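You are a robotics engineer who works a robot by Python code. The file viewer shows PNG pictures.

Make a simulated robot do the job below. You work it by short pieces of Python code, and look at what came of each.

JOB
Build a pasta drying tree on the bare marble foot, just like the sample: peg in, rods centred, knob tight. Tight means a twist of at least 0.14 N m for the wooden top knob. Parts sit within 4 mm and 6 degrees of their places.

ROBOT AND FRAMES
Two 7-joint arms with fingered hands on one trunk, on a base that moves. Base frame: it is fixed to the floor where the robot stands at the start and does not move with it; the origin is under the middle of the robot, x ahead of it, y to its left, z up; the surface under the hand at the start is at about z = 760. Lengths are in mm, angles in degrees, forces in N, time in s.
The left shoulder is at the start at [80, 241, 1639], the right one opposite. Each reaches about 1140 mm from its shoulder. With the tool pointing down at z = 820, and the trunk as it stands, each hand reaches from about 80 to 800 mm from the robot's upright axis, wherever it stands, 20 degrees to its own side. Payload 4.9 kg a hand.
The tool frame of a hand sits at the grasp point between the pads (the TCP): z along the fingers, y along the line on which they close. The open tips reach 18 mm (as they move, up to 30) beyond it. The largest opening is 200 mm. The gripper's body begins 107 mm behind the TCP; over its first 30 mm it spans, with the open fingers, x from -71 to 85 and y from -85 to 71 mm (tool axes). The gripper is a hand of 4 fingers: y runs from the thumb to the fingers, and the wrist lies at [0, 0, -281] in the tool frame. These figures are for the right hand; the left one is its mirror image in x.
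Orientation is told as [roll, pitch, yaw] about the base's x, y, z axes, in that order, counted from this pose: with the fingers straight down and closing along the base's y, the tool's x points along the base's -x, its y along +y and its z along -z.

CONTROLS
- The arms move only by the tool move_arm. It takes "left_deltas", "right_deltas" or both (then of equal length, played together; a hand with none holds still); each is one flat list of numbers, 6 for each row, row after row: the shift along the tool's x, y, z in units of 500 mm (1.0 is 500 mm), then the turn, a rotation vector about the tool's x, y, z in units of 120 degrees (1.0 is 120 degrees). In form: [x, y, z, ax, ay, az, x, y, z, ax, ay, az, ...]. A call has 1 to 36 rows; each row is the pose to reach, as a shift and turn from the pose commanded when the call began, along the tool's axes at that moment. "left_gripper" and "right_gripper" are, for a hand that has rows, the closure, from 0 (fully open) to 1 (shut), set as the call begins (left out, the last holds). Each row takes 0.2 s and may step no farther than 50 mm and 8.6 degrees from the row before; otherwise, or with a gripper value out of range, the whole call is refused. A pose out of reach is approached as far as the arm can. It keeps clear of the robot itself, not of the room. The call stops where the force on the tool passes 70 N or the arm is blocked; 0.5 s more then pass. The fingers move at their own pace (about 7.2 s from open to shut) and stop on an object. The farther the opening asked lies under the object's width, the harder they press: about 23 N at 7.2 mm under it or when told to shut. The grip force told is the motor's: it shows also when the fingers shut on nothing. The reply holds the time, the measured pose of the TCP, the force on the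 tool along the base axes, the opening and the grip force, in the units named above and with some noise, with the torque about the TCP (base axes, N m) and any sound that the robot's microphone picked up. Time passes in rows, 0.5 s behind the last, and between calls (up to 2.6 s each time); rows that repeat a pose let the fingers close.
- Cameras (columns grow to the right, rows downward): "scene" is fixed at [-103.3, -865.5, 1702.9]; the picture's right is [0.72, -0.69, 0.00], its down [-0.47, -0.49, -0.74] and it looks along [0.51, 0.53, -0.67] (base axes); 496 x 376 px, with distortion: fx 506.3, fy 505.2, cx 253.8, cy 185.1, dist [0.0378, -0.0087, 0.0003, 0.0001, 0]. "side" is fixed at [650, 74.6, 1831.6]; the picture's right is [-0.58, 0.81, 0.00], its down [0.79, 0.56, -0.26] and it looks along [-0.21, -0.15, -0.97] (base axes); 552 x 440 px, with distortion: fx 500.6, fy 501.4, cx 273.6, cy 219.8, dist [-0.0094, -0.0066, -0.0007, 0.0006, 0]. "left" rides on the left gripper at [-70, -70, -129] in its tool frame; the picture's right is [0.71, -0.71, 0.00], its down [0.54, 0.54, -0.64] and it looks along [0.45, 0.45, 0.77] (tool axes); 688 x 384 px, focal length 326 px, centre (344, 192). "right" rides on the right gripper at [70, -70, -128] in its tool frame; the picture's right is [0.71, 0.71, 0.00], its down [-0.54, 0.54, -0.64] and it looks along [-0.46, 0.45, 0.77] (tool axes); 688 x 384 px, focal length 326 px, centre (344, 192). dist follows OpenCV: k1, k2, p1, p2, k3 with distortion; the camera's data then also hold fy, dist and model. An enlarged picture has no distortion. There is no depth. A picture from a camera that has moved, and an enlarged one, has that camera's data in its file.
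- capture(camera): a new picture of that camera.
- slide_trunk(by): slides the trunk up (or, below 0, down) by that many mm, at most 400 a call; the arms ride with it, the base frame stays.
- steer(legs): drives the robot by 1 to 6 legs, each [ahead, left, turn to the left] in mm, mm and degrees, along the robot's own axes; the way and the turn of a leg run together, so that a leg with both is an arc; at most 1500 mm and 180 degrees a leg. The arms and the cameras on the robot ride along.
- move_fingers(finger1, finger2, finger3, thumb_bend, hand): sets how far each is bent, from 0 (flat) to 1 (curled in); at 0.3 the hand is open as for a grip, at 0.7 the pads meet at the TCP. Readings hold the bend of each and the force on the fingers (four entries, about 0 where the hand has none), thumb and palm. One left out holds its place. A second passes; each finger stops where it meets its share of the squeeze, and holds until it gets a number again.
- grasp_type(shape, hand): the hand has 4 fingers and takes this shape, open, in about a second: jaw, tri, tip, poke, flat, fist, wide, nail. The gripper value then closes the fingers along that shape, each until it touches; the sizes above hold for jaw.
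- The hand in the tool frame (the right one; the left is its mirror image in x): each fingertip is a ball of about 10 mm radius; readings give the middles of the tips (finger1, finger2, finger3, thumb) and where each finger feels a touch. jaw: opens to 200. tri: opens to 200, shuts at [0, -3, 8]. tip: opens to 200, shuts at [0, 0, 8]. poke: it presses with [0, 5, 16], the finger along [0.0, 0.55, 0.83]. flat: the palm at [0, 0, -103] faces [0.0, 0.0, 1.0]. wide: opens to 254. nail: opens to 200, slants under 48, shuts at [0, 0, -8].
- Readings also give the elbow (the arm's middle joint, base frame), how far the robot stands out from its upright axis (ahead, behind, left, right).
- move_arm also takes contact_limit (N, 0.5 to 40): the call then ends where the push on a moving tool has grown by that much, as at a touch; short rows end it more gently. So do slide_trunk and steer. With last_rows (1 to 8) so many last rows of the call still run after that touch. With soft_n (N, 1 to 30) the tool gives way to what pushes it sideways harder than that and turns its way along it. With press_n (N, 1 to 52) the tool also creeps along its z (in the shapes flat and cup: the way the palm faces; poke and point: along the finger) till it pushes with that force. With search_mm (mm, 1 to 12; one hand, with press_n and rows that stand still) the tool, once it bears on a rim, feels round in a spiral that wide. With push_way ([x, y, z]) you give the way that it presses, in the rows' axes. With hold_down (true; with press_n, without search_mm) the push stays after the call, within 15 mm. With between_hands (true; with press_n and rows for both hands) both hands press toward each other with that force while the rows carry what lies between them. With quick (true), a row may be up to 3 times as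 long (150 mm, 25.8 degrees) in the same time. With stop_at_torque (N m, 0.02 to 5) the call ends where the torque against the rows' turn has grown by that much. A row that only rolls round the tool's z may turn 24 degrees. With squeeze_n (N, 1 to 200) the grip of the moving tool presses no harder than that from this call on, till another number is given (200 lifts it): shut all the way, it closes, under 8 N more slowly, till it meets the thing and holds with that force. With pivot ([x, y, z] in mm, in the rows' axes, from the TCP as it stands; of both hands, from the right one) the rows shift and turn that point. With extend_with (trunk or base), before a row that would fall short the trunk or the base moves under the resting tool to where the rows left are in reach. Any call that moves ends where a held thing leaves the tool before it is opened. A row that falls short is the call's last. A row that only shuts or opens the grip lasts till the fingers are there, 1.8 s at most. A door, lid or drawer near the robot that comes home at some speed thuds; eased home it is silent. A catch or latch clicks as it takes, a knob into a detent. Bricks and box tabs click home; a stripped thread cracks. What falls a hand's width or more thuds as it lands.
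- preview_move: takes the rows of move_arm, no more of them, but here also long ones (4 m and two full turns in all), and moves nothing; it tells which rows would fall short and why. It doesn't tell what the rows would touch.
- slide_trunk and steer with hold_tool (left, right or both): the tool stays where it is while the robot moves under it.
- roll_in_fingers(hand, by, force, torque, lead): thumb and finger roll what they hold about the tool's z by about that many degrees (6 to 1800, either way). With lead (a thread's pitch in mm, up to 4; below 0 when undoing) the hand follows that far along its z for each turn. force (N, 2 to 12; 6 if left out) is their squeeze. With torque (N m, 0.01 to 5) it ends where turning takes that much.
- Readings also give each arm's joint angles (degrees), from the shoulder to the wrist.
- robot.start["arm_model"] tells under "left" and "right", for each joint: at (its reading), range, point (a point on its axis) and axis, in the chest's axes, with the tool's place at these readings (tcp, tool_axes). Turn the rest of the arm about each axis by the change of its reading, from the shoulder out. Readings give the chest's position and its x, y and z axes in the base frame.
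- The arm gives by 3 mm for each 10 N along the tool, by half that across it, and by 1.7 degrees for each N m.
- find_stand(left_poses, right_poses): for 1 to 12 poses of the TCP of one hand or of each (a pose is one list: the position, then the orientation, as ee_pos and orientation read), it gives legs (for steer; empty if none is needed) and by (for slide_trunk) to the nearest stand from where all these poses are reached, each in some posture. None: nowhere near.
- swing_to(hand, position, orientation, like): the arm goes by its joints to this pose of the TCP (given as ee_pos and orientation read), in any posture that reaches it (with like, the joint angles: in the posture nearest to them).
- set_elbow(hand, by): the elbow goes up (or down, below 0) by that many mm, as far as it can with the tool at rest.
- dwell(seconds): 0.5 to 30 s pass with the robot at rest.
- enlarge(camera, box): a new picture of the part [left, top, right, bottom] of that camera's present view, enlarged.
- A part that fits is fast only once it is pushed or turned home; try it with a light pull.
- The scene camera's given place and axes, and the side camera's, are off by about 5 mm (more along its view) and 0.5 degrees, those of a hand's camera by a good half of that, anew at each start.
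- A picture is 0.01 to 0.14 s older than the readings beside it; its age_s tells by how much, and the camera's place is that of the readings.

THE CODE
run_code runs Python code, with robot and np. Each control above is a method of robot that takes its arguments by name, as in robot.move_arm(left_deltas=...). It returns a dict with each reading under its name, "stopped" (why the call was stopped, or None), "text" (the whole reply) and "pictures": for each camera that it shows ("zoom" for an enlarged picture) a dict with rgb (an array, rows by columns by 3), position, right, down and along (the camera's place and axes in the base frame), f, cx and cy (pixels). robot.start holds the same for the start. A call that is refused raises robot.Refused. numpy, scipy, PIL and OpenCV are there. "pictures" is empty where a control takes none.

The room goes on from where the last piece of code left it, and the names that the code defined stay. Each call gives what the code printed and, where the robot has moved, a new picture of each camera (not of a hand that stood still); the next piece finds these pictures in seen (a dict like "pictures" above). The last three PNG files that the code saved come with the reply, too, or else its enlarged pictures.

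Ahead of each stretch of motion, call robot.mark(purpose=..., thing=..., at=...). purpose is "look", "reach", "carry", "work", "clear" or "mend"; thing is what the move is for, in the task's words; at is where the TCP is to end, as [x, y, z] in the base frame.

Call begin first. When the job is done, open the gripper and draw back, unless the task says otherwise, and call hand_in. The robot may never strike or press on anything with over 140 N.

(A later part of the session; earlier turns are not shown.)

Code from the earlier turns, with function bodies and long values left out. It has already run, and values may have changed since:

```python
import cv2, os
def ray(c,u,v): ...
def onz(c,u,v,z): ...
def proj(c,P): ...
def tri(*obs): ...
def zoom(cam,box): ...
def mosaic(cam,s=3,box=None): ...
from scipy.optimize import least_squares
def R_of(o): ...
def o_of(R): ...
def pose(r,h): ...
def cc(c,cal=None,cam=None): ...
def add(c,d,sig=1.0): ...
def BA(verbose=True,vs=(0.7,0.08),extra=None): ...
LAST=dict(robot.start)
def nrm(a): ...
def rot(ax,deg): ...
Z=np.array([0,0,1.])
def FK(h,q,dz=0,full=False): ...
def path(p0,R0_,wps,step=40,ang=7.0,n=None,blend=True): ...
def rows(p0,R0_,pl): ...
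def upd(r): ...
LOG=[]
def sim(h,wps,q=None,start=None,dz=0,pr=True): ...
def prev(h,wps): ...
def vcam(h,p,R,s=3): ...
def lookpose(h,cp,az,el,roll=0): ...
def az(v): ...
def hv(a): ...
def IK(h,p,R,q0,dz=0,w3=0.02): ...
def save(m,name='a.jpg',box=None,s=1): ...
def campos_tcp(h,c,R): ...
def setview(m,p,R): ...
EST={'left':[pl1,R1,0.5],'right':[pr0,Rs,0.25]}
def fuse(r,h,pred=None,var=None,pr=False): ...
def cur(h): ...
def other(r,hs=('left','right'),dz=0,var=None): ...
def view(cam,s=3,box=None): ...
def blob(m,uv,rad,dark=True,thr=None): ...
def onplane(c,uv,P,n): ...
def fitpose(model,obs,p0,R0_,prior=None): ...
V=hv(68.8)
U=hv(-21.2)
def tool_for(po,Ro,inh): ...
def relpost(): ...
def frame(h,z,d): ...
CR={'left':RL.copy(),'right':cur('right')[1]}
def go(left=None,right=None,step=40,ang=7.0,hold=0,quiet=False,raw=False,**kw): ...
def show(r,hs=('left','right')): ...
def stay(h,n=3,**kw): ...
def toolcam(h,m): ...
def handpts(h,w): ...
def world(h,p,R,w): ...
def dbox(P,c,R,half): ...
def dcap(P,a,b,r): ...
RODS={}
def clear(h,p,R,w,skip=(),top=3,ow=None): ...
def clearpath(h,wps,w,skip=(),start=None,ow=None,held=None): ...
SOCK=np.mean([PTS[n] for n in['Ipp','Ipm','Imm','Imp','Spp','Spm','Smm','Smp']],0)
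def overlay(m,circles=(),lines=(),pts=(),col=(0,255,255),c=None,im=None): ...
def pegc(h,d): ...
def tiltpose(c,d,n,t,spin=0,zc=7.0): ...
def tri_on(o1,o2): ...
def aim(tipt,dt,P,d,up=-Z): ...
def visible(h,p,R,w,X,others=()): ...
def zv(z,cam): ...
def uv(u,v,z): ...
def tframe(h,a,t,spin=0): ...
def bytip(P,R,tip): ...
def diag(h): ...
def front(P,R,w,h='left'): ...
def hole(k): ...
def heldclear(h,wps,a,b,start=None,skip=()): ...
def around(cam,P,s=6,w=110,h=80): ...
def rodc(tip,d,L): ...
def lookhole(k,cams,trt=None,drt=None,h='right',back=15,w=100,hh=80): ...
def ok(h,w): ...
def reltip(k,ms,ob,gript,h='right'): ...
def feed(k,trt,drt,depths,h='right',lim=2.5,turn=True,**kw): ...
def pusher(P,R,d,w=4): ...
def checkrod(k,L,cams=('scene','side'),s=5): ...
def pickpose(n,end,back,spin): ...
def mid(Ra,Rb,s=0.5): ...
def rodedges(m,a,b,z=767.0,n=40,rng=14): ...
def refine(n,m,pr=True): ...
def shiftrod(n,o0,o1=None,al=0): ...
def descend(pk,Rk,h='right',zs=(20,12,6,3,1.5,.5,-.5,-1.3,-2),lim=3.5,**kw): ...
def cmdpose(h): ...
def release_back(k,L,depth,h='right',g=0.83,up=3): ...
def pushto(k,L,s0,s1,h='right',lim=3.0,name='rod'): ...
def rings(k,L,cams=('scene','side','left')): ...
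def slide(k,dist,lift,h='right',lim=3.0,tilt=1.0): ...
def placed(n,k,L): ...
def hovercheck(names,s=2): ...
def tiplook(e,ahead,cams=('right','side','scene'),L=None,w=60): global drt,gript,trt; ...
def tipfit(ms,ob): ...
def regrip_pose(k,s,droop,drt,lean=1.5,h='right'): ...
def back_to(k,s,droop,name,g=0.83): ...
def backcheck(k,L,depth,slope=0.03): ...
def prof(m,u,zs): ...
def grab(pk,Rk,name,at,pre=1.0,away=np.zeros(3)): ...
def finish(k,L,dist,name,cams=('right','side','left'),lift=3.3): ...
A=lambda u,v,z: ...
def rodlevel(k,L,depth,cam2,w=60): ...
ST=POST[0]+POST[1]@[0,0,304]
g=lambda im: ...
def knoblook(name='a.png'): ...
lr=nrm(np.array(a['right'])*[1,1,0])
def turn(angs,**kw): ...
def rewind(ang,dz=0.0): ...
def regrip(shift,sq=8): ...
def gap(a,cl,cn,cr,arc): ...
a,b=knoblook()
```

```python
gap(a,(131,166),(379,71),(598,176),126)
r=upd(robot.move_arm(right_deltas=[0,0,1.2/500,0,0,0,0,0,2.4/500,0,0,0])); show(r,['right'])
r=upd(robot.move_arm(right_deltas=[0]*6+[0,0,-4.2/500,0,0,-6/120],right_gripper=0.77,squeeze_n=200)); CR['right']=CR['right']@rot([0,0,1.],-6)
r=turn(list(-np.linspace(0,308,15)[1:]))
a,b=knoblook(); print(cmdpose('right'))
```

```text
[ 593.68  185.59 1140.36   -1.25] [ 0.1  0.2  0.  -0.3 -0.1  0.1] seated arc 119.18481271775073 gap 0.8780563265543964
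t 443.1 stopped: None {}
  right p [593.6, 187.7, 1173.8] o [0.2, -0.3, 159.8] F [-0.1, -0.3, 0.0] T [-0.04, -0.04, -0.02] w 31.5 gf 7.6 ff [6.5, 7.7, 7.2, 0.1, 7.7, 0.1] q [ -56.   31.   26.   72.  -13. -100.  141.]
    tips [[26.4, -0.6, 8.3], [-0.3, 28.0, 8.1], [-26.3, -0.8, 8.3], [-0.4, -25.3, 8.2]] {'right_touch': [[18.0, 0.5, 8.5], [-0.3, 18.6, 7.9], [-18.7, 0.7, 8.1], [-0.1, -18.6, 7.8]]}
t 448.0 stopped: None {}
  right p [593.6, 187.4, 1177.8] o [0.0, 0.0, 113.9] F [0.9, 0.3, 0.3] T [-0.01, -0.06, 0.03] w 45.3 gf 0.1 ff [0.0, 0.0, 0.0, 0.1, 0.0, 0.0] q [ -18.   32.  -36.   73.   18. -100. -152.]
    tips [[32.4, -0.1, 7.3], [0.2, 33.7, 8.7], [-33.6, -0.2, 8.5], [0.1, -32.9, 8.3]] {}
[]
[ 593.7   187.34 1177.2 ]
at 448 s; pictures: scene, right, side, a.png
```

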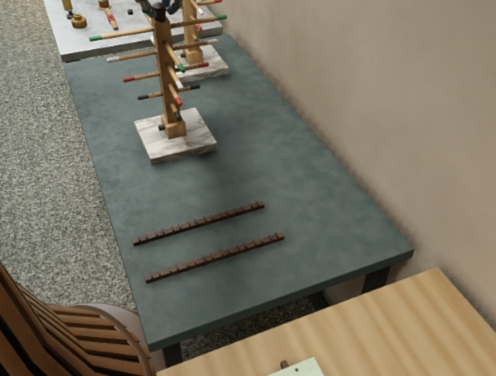

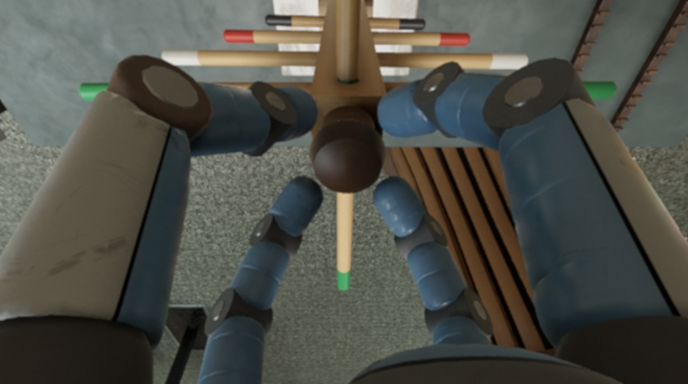

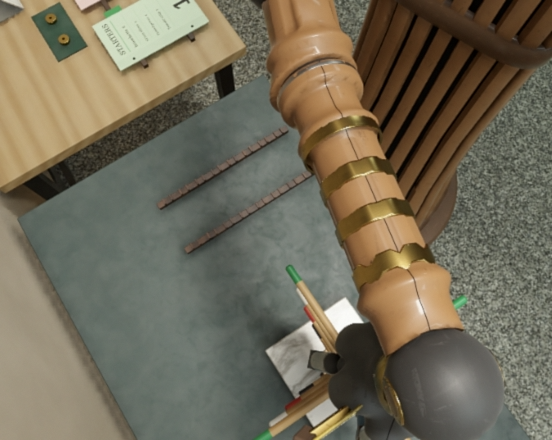

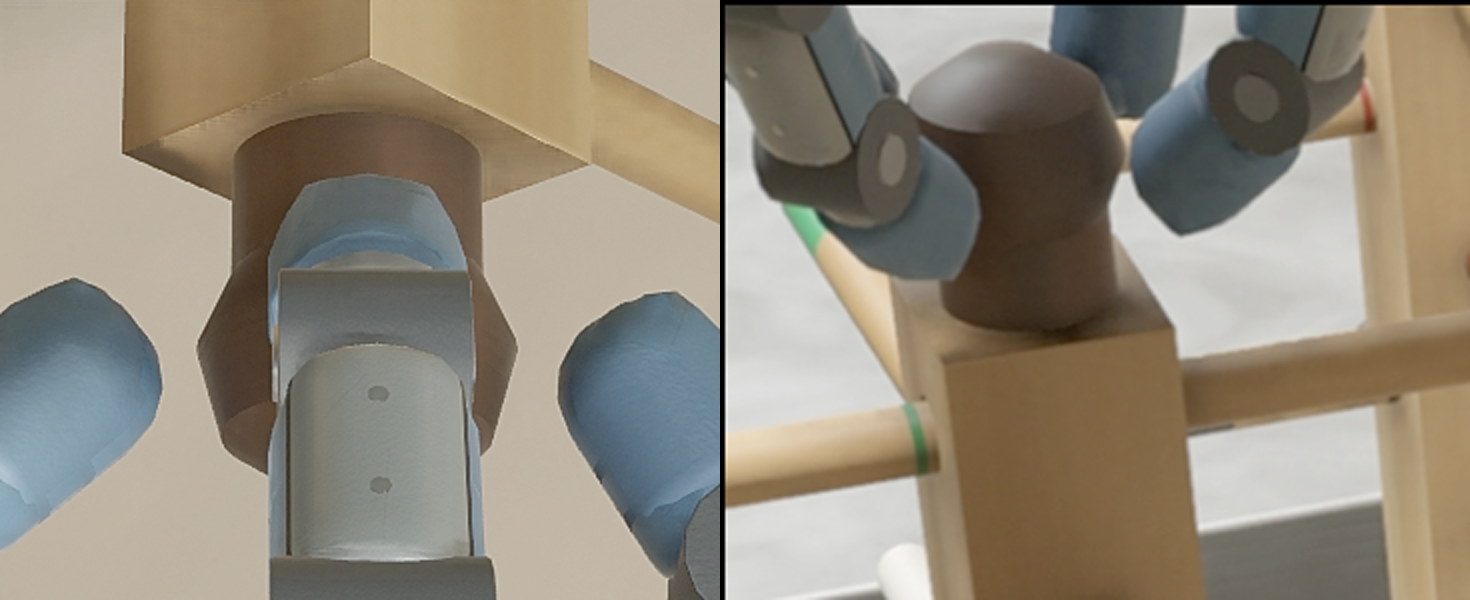

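```python
if regrip(-2.7*Z-0.3*lr,sq=10):
    r=turn([8,28,48,68,88,106,122,135,146]+list(np.arange(154,315,7.0)),stop_at_torque=0.10)
a,b=knoblook(); print(r['text'])
```

```text
t 449.4 stopped: None {}
  right p [592.0, 187.9, 1175.3] o [0.0, 0.0, 113.6] F [0.0, 0.3, 1.7] T [0.04, 0.03, 0.02] w 32.4 gf 7.6 ff [5.8, 6.6, 8.4, 0.1, 6.7, 0.0] q [ -18.   32.  -35.   73.   18.  -99. -151.]
    tips [[26.1, 0.5, 7.7], [0.0, 26.1, 7.5], [-25.0, 0.7, 8.0], [0.0, -24.7, 8.5]] {'right_mean force': [-0.12, 0.36, 1.32], 'right_touch': [[18.7, -0.5, 9.1], [-0.3, 19.1, 9.9], [-18.6, 0.1, 10.3], [-0.1, -17.7, 9.9]]}
t 451.8 stopped: stopped in row 10 (right hand): the torque grew by the amount asked; the commanded pose is now the measured one {'stopped in row 10 (right hand)': 'the torque grew by the amount asked; the commanded pose is now the measured one'}
  right p [592.9, 187.0, 1175.5] o [-0.3, 0.2, -25.3] F [-1.0, -1.4, 1.7] T [-0.02, 0.01, 0.05] w 31.8 gf 8.1 ff [6.1, 7.3, 9.0, 0.0, 8.3, 0.0] q [ -34.   29.   -9.   73.    5. -101.  -22.]
    tips [[24.5, 0.5, 6.7], [-0.9, 26.6, 8.3], [-25.6, 0.2, 8.5], [0.0, -24.7, 8.5]] {'right_touch': [[17.7, 0.8, 8.6], [-1.8, 18.5, 9.7], [-19.5, -0.7, 10.1], [0.6, -17.4, 8.8]]}
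[]
time_s: 451.8
left_ee_pos: [470.2, 448.4, 1276.4]
left_orientation: [22.2, 20.7, 166.0]
left_ft_force: [-0.5, -0.3, -0.8]
left_ft_torque: [0.01, 0.02, 0.02]
left_grip_width: 108.8
left_gripper_force: 0.0
left_shape: jaw
left_bend: [0.48, 0.48, 0.48, 0.48]
left_finger forces: [0.0, 0.0, 0.0, 0.0, 0.1, 0.0]
left_fingertips: [[-64.3, -0.6, 8.0], [0.6, 64.0, 8.2], [65.0, -0.2, 8.0], [-0.4, -64.3, 8.2]]
left_joint angles: [-66.8, -46.8, 80.0, 115.1, 72.8, -85.0, -105.2]
left_elbow: [-7.5, 552.1, 1475.4]
right_ee_pos: [592.9, 187.0, 1175.5]
right_orientation: [-0.3, 0.2, -25.3]
right_ft_force: [-1.0, -1.4, 1.7]
right_ft_torque: [-0.02, 0.01, 0.05]
right_grip_width: 31.8
right_gripper_force: 8.1
right_shape: jaw
right_bend: [0.64, 0.64, 0.64, 0.64]
right_finger forces: [6.1, 7.3, 9.0, 0.0, 8.3, 0.0]
right_fingertips: [[24.5, 0.5, 6.7], [-0.9, 26.6, 8.3], [-25.6, 0.2, 8.5], [0.0, -24.7, 8.5]]
right_touch: [[17.7, 0.8, 8.6], [-1.8, 18.5, 9.7], [-19.5, -0.7, 10.1], [0.6, -17.4, 8.8]]
right_joint angles: [-33.9, 29.0, -9.3, 72.6, 4.6, -101.4, -21.9]
right_elbow: [289.8, -94.5, 1420.5]
right joints allow a turn about the tool's z of: [210.0, -180.0]
trunk travel left (down, up): [-807.0, 33.0]
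robot x, y, heading: [-1.3, 0.2, 0.0]
stands out: [669.0, 300.0, 655.0, 344.0]
chest position: [4.5, 4.8, 1791.3]
chest axes: [[1.0, 0.0, -0.0026], [0.0, 1.0, -0.0028], [0.0026, 0.0028, 1.0]]
stopped in row 10 (right hand): the torque grew by the amount asked; the commanded pose is now the measured one
at 452 s; pictures: scene, right, side, a.png
```

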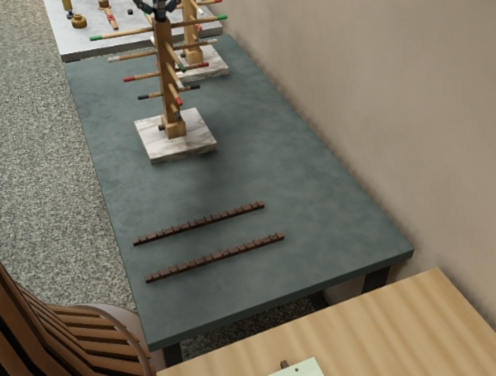

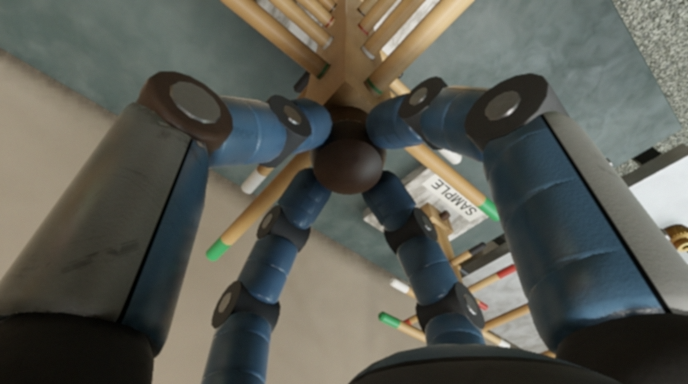

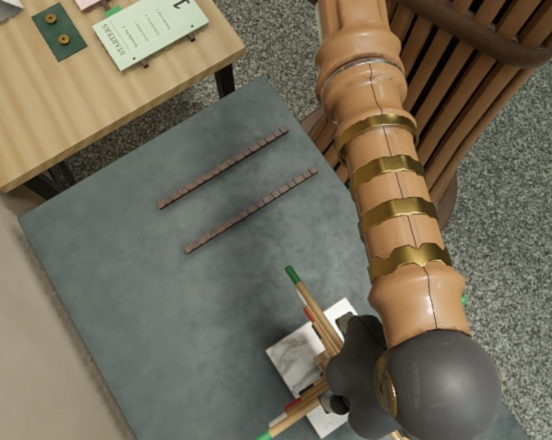

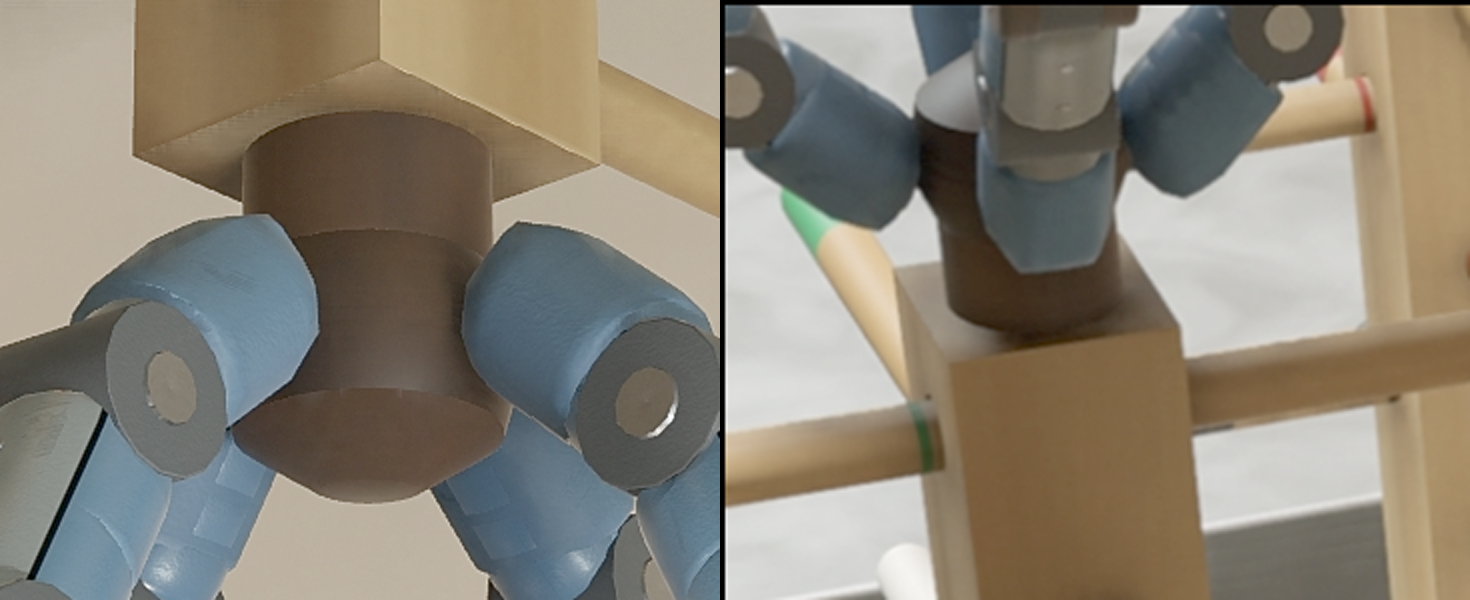

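```python
gap(a,(133,154),(380,59),(600,164),110.5)
r=turn(list(np.arange(2,14.1,2)),stop_at_torque=0.2)
print(LAST['right_ft_torque'],LAST['right_orientation'])
```

```text
[ 593.76  185.88 1138.9    -1.07] [ 0.1  0.4  0.1 -0.5 -0.2  0.1] seated arc 107.07926948969362 gap 0.4414908470671272
t 453.4 stopped: stopped in row 5 (right hand): the torque grew by the amount asked; the commanded pose is now the measured one {'stopped in row 5 (right hand)': 'the torque grew by the amount asked; the commanded pose is now the measured one'}
  right p [592.9, 187.4, 1175.7] o [-0.4, 0.0, -32.5] F [-0.3, -0.9, -0.1] T [-0.04, -0.02, 0.23] w 31.8 gf 9.6 ff [8.9, 9.3, 8.9, 0.1, 10.1, 0.0] q [ -35.   29.   -8.   73.    4. -102.  -15.]
    tips [[25.8, -1.9, 7.4], [2.0, 25.8, 7.9], [-24.9, 1.6, 8.0], [0.0, -24.7, 8.5]] {'right_touch': [[19.1, 0.4, 9.8], [0.8, 18.7, 9.9], [-18.7, 1.0, 9.9], [0.3, -18.2, 10.0]]}
[]
[-0.04, -0.02, 0.23] [-0.4, 0.0, -32.5]
at 453 s; pictures: scene, right, side
```

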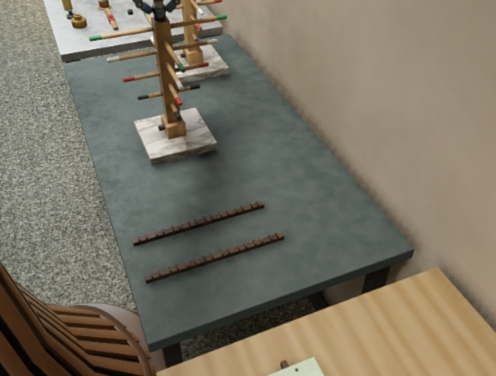

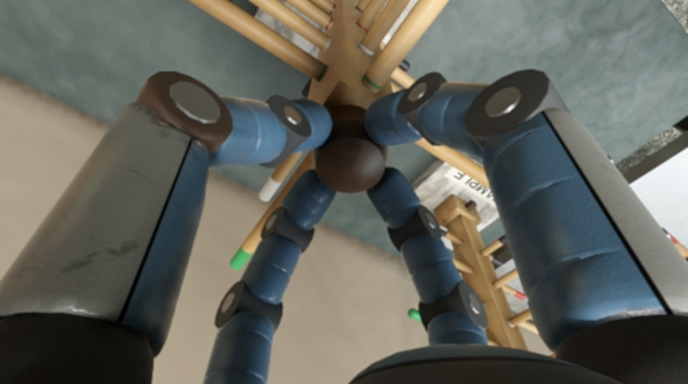

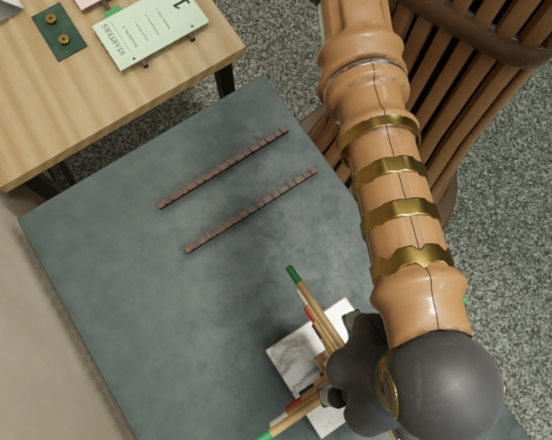

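```python
r=upd(robot.dwell(seconds=0.5)); show(r,['right']); print([l for l in r['text'].split('\n') if 'mean' in l or 'sound' in l])
a,b=knoblook()
```

```text
t 453.9 stopped: None {}
  right p [593.0, 187.3, 1176.0] o [-0.4, -0.1, -32.5] F [0.3, 0.3, 1.0] T [0.01, -0.05, 0.24] w 32.1 gf 9.6 ff [9.7, 9.3, 8.7, 0.0, 9.1, 0.0] q [ -35.   29.   -8.   73.    4. -102.  -15.]
    tips [[26.5, -1.8, 6.7], [-2.3, 25.0, 7.0], [-24.2, 0.7, 8.0], [0.0, -24.7, 8.5]] {'right_mean force': [0.01, 0.19, 1.0], 'right_touch': [[18.9, 0.1, 9.0], [-1.0, 18.5, 8.6], [-18.2, 0.5, 9.2], [1.3, -17.6, 10.4]]}
['left_mean force: [0.16, 0.22, -0.1]', 'right_mean force: [0.01, 0.19, 1.0]']
at 454 s; pictures: scene, side, a.png
```

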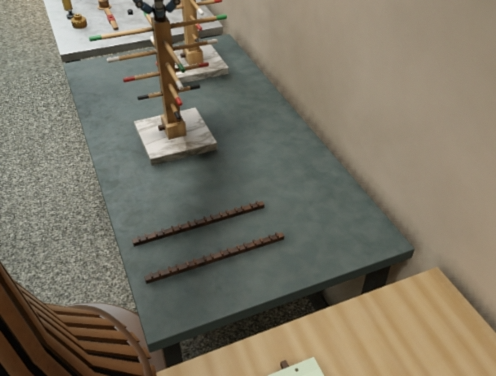

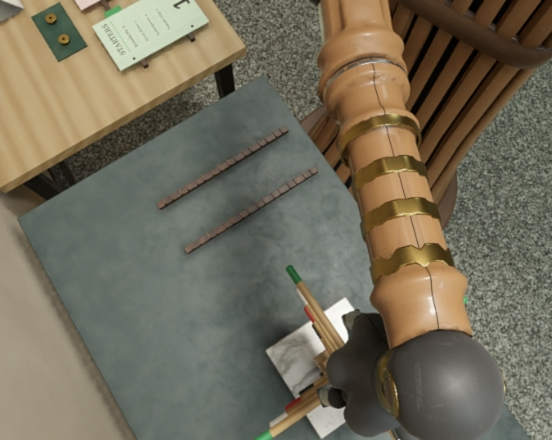

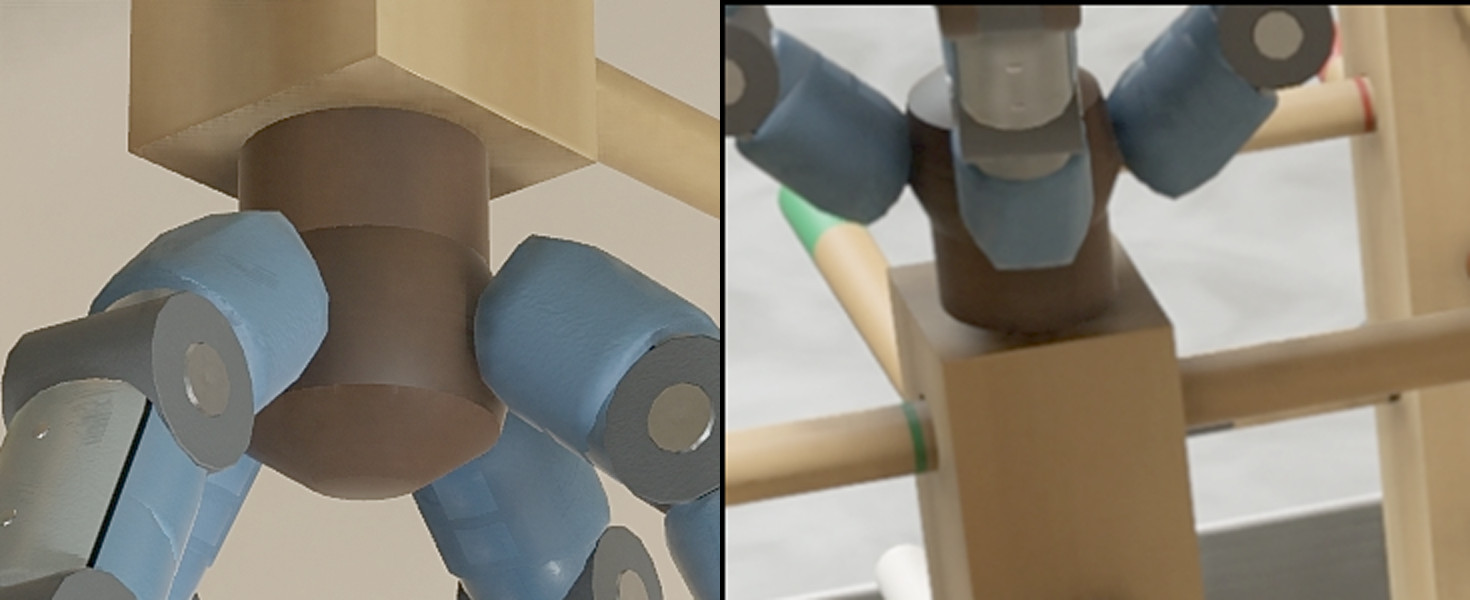

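```python
for k in('left','right'): fuse(r,k)
p,R=cur('right'); Rr=CR['right']; Re=rot([0,1.,0],-18)@Rr
w=[(p+45*Z,Rr),(p+[-45,-70,62],mid(Rr,Re,0.5)),(np.array([450,-170,1200.]),Re)]
clearpath('right',w,70); sim('right',w); ok('right',w)
robot.mark(purpose='clear',thing='top knob',at=w[-1][0].round().tolist())
stay('right',1,right_gripper=0.70,squeeze_n=200)
r=go(right=w,step=35,right_gripper=0.45)
ims=[]
for k in (0,2,4,6):
    H,d=hole(k); ims.append(around('left',H+20*d+16*Z,6,60,50)['rgb'])
top=np.hstack([i[::-1,::-1] for i in ims])
ims=[]
for k in (0,2,4,6):
    H,d=hole(k); ims.append(cv2.resize(around('scene',H+20*d+16*Z,6,36,30)['rgb'],(360,300),interpolation=cv2.INTER_CUBIC))
save(np.vstack([top,np.hstack(ims)]),'a.png')
m=around('side',SOCK+150*Z,6,90,80); m2=around('scene',SOCK-15*Z,6,45,40); m3=around('right',SOCK-15*Z,6,90,80)
save(np.hstack([m['rgb'],cv2.resize(m2['rgb'],(540,480),interpolation=cv2.INTER_CUBIC),m3['rgb']]),'b.png',s=0.9)
```

```text
clear right [(30.7, 'post', 'dist'), (34.0, 'stud', 'dist'), (36.6, 'G1', 'dist'), (68.1, 'G2', 'dist'), (100.2, 'W1', 'dist')]
  sim right [ 593.  187. 1221.] q [ -35.   30.   -7.   76.    4. -107.  -15.] err 0.0 elbow [ 290.  -83. 1426.]
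  sim right [ 548.  117. 1238.] q [ -34.   16.   -7.  100.   -4. -109.  -18.] err 0.0 elbow [ 213. -140. 1374.]
  sim right [ 450. -170. 1200.] q [-21. -19.   6. 130.  -3. -94. -42.] err 0.0 elbow [ -20. -280. 1357.]
t 455.2 stopped: None {}
  right p [592.8, 187.2, 1175.5] o [-0.4, 0.0, -32.9] F [0.0, 0.0, 0.4] T [0.01, 0.01, 0.0] w 59.7 gf 0.1 ff [0.1, 0.1, 0.1, 0.0, 0.0, 0.0] q [ -35.   29.   -8.   73.    4. -102.  -15.]
    tips [[38.6, 0.0, 7.5], [0.1, 39.4, 7.6], [-39.8, -0.1, 8.6], [0.5, -40.2, 8.4]] {'right_mean force': [0.05, -0.2, 1.03]}
    right est [ 449.07 -167.93 1198.99] ee-pred [-1.   2.4 -2.3] cam-pred [-1.38  2.78  0.35]
    ang err [ 0.06  0.09 -0.18]
t 459.3 stopped: None {}
  right p [449.0, -167.6, 1197.7] o [9.5, -15.0, -34.0] F [0.4, 0.3, 0.1] T [-0.01, 0.03, 0.03] w 109.2 gf 0.1 ff [0.0, 0.1, 0.1, 0.0, 0.0, 0.0] q [-18. -19.   2. 131.  -4. -94. -43.]
    tips [[65.0, -0.1, 9.1], [0.1, 65.0, 7.7], [-65.0, -0.3, 8.2], [-0.4, -64.9, 7.9]] {}
at 459 s; pictures: scene, right, side, a.png, b.png
```

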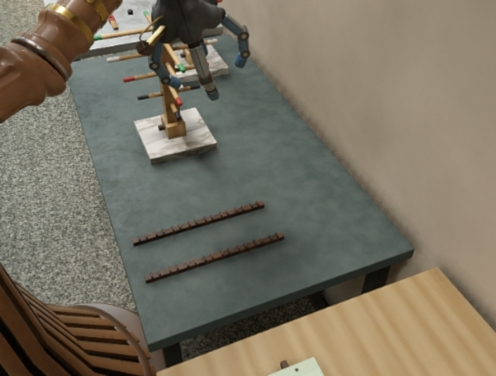

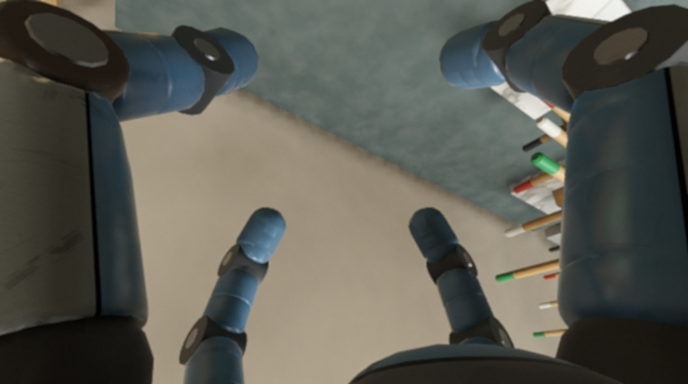

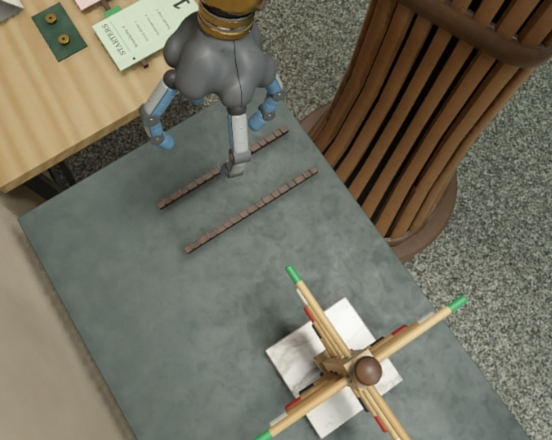

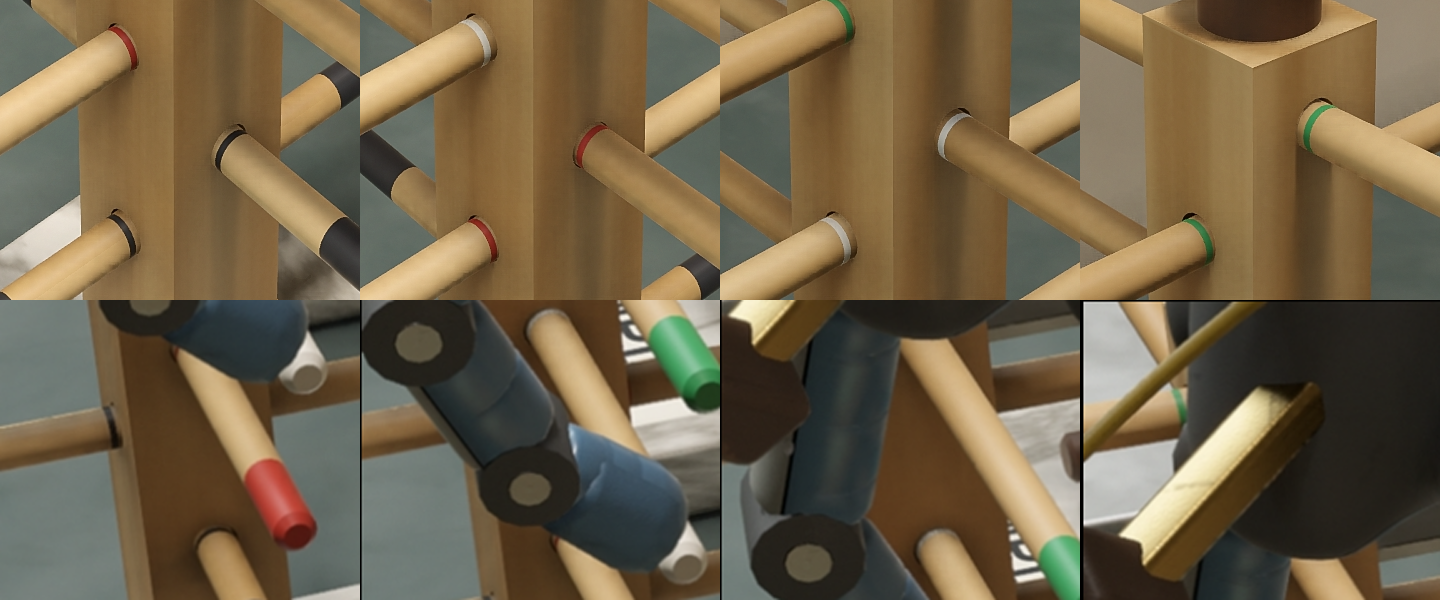

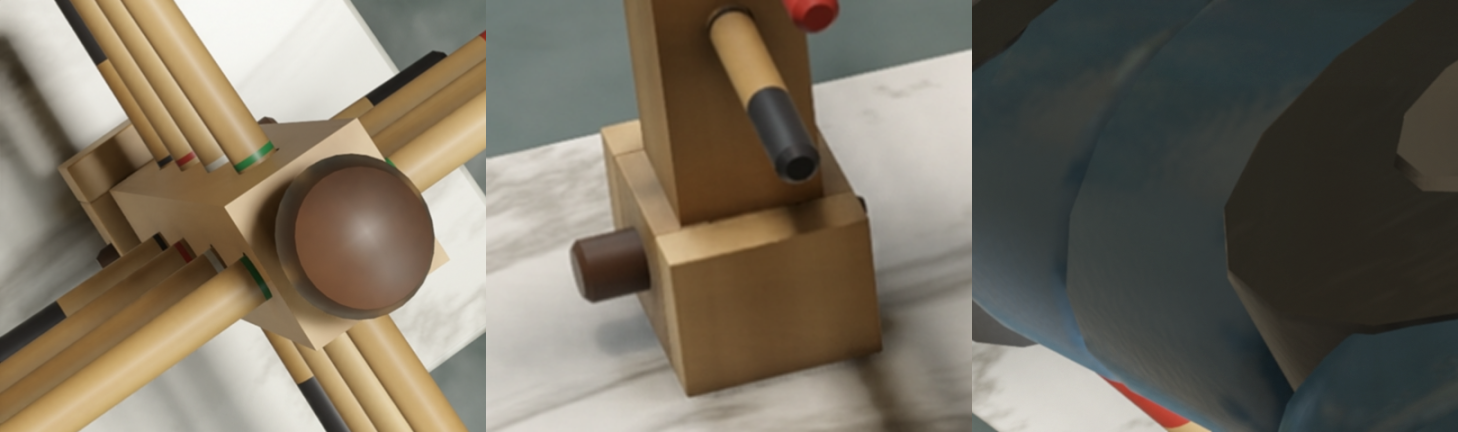

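```python
a_,b_=RODS['peg']; e=nrm(b_-a_)
m2=around('scene',SOCK-15*Z,6,45,40); m3=view('left',2,[200,0,480,230])
im=cv2.resize(overlay(m2,[(a_,e,8),(a_+20*e,e,10),(b_,e,4)]),(518,460),interpolation=cv2.INTER_CUBIC)
save(np.hstack([im,m3['rgb'][::-1,::-1]]),'a.png',s=1.3); print(LAST['left_grip_width'],LAST['right_grip_width'])
```

```text
108.8 109.2
at 459 s; pictures: a.png
```

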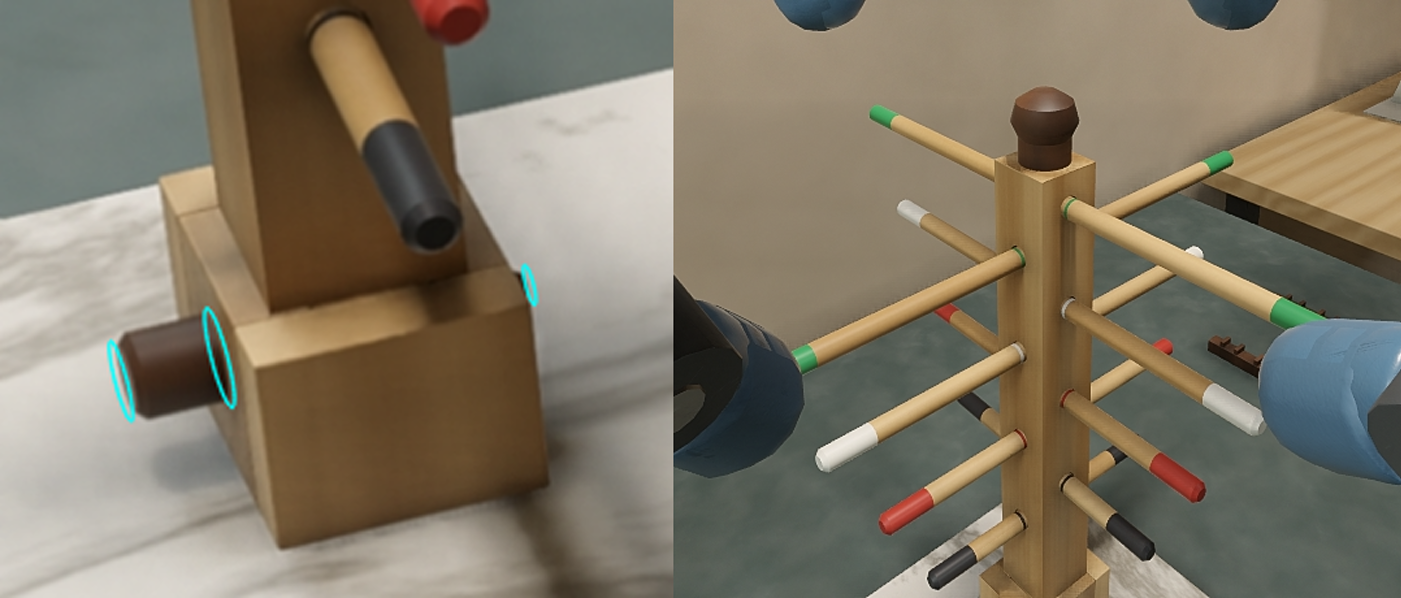

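Request:
hand_in()

```text
Handed in.
```

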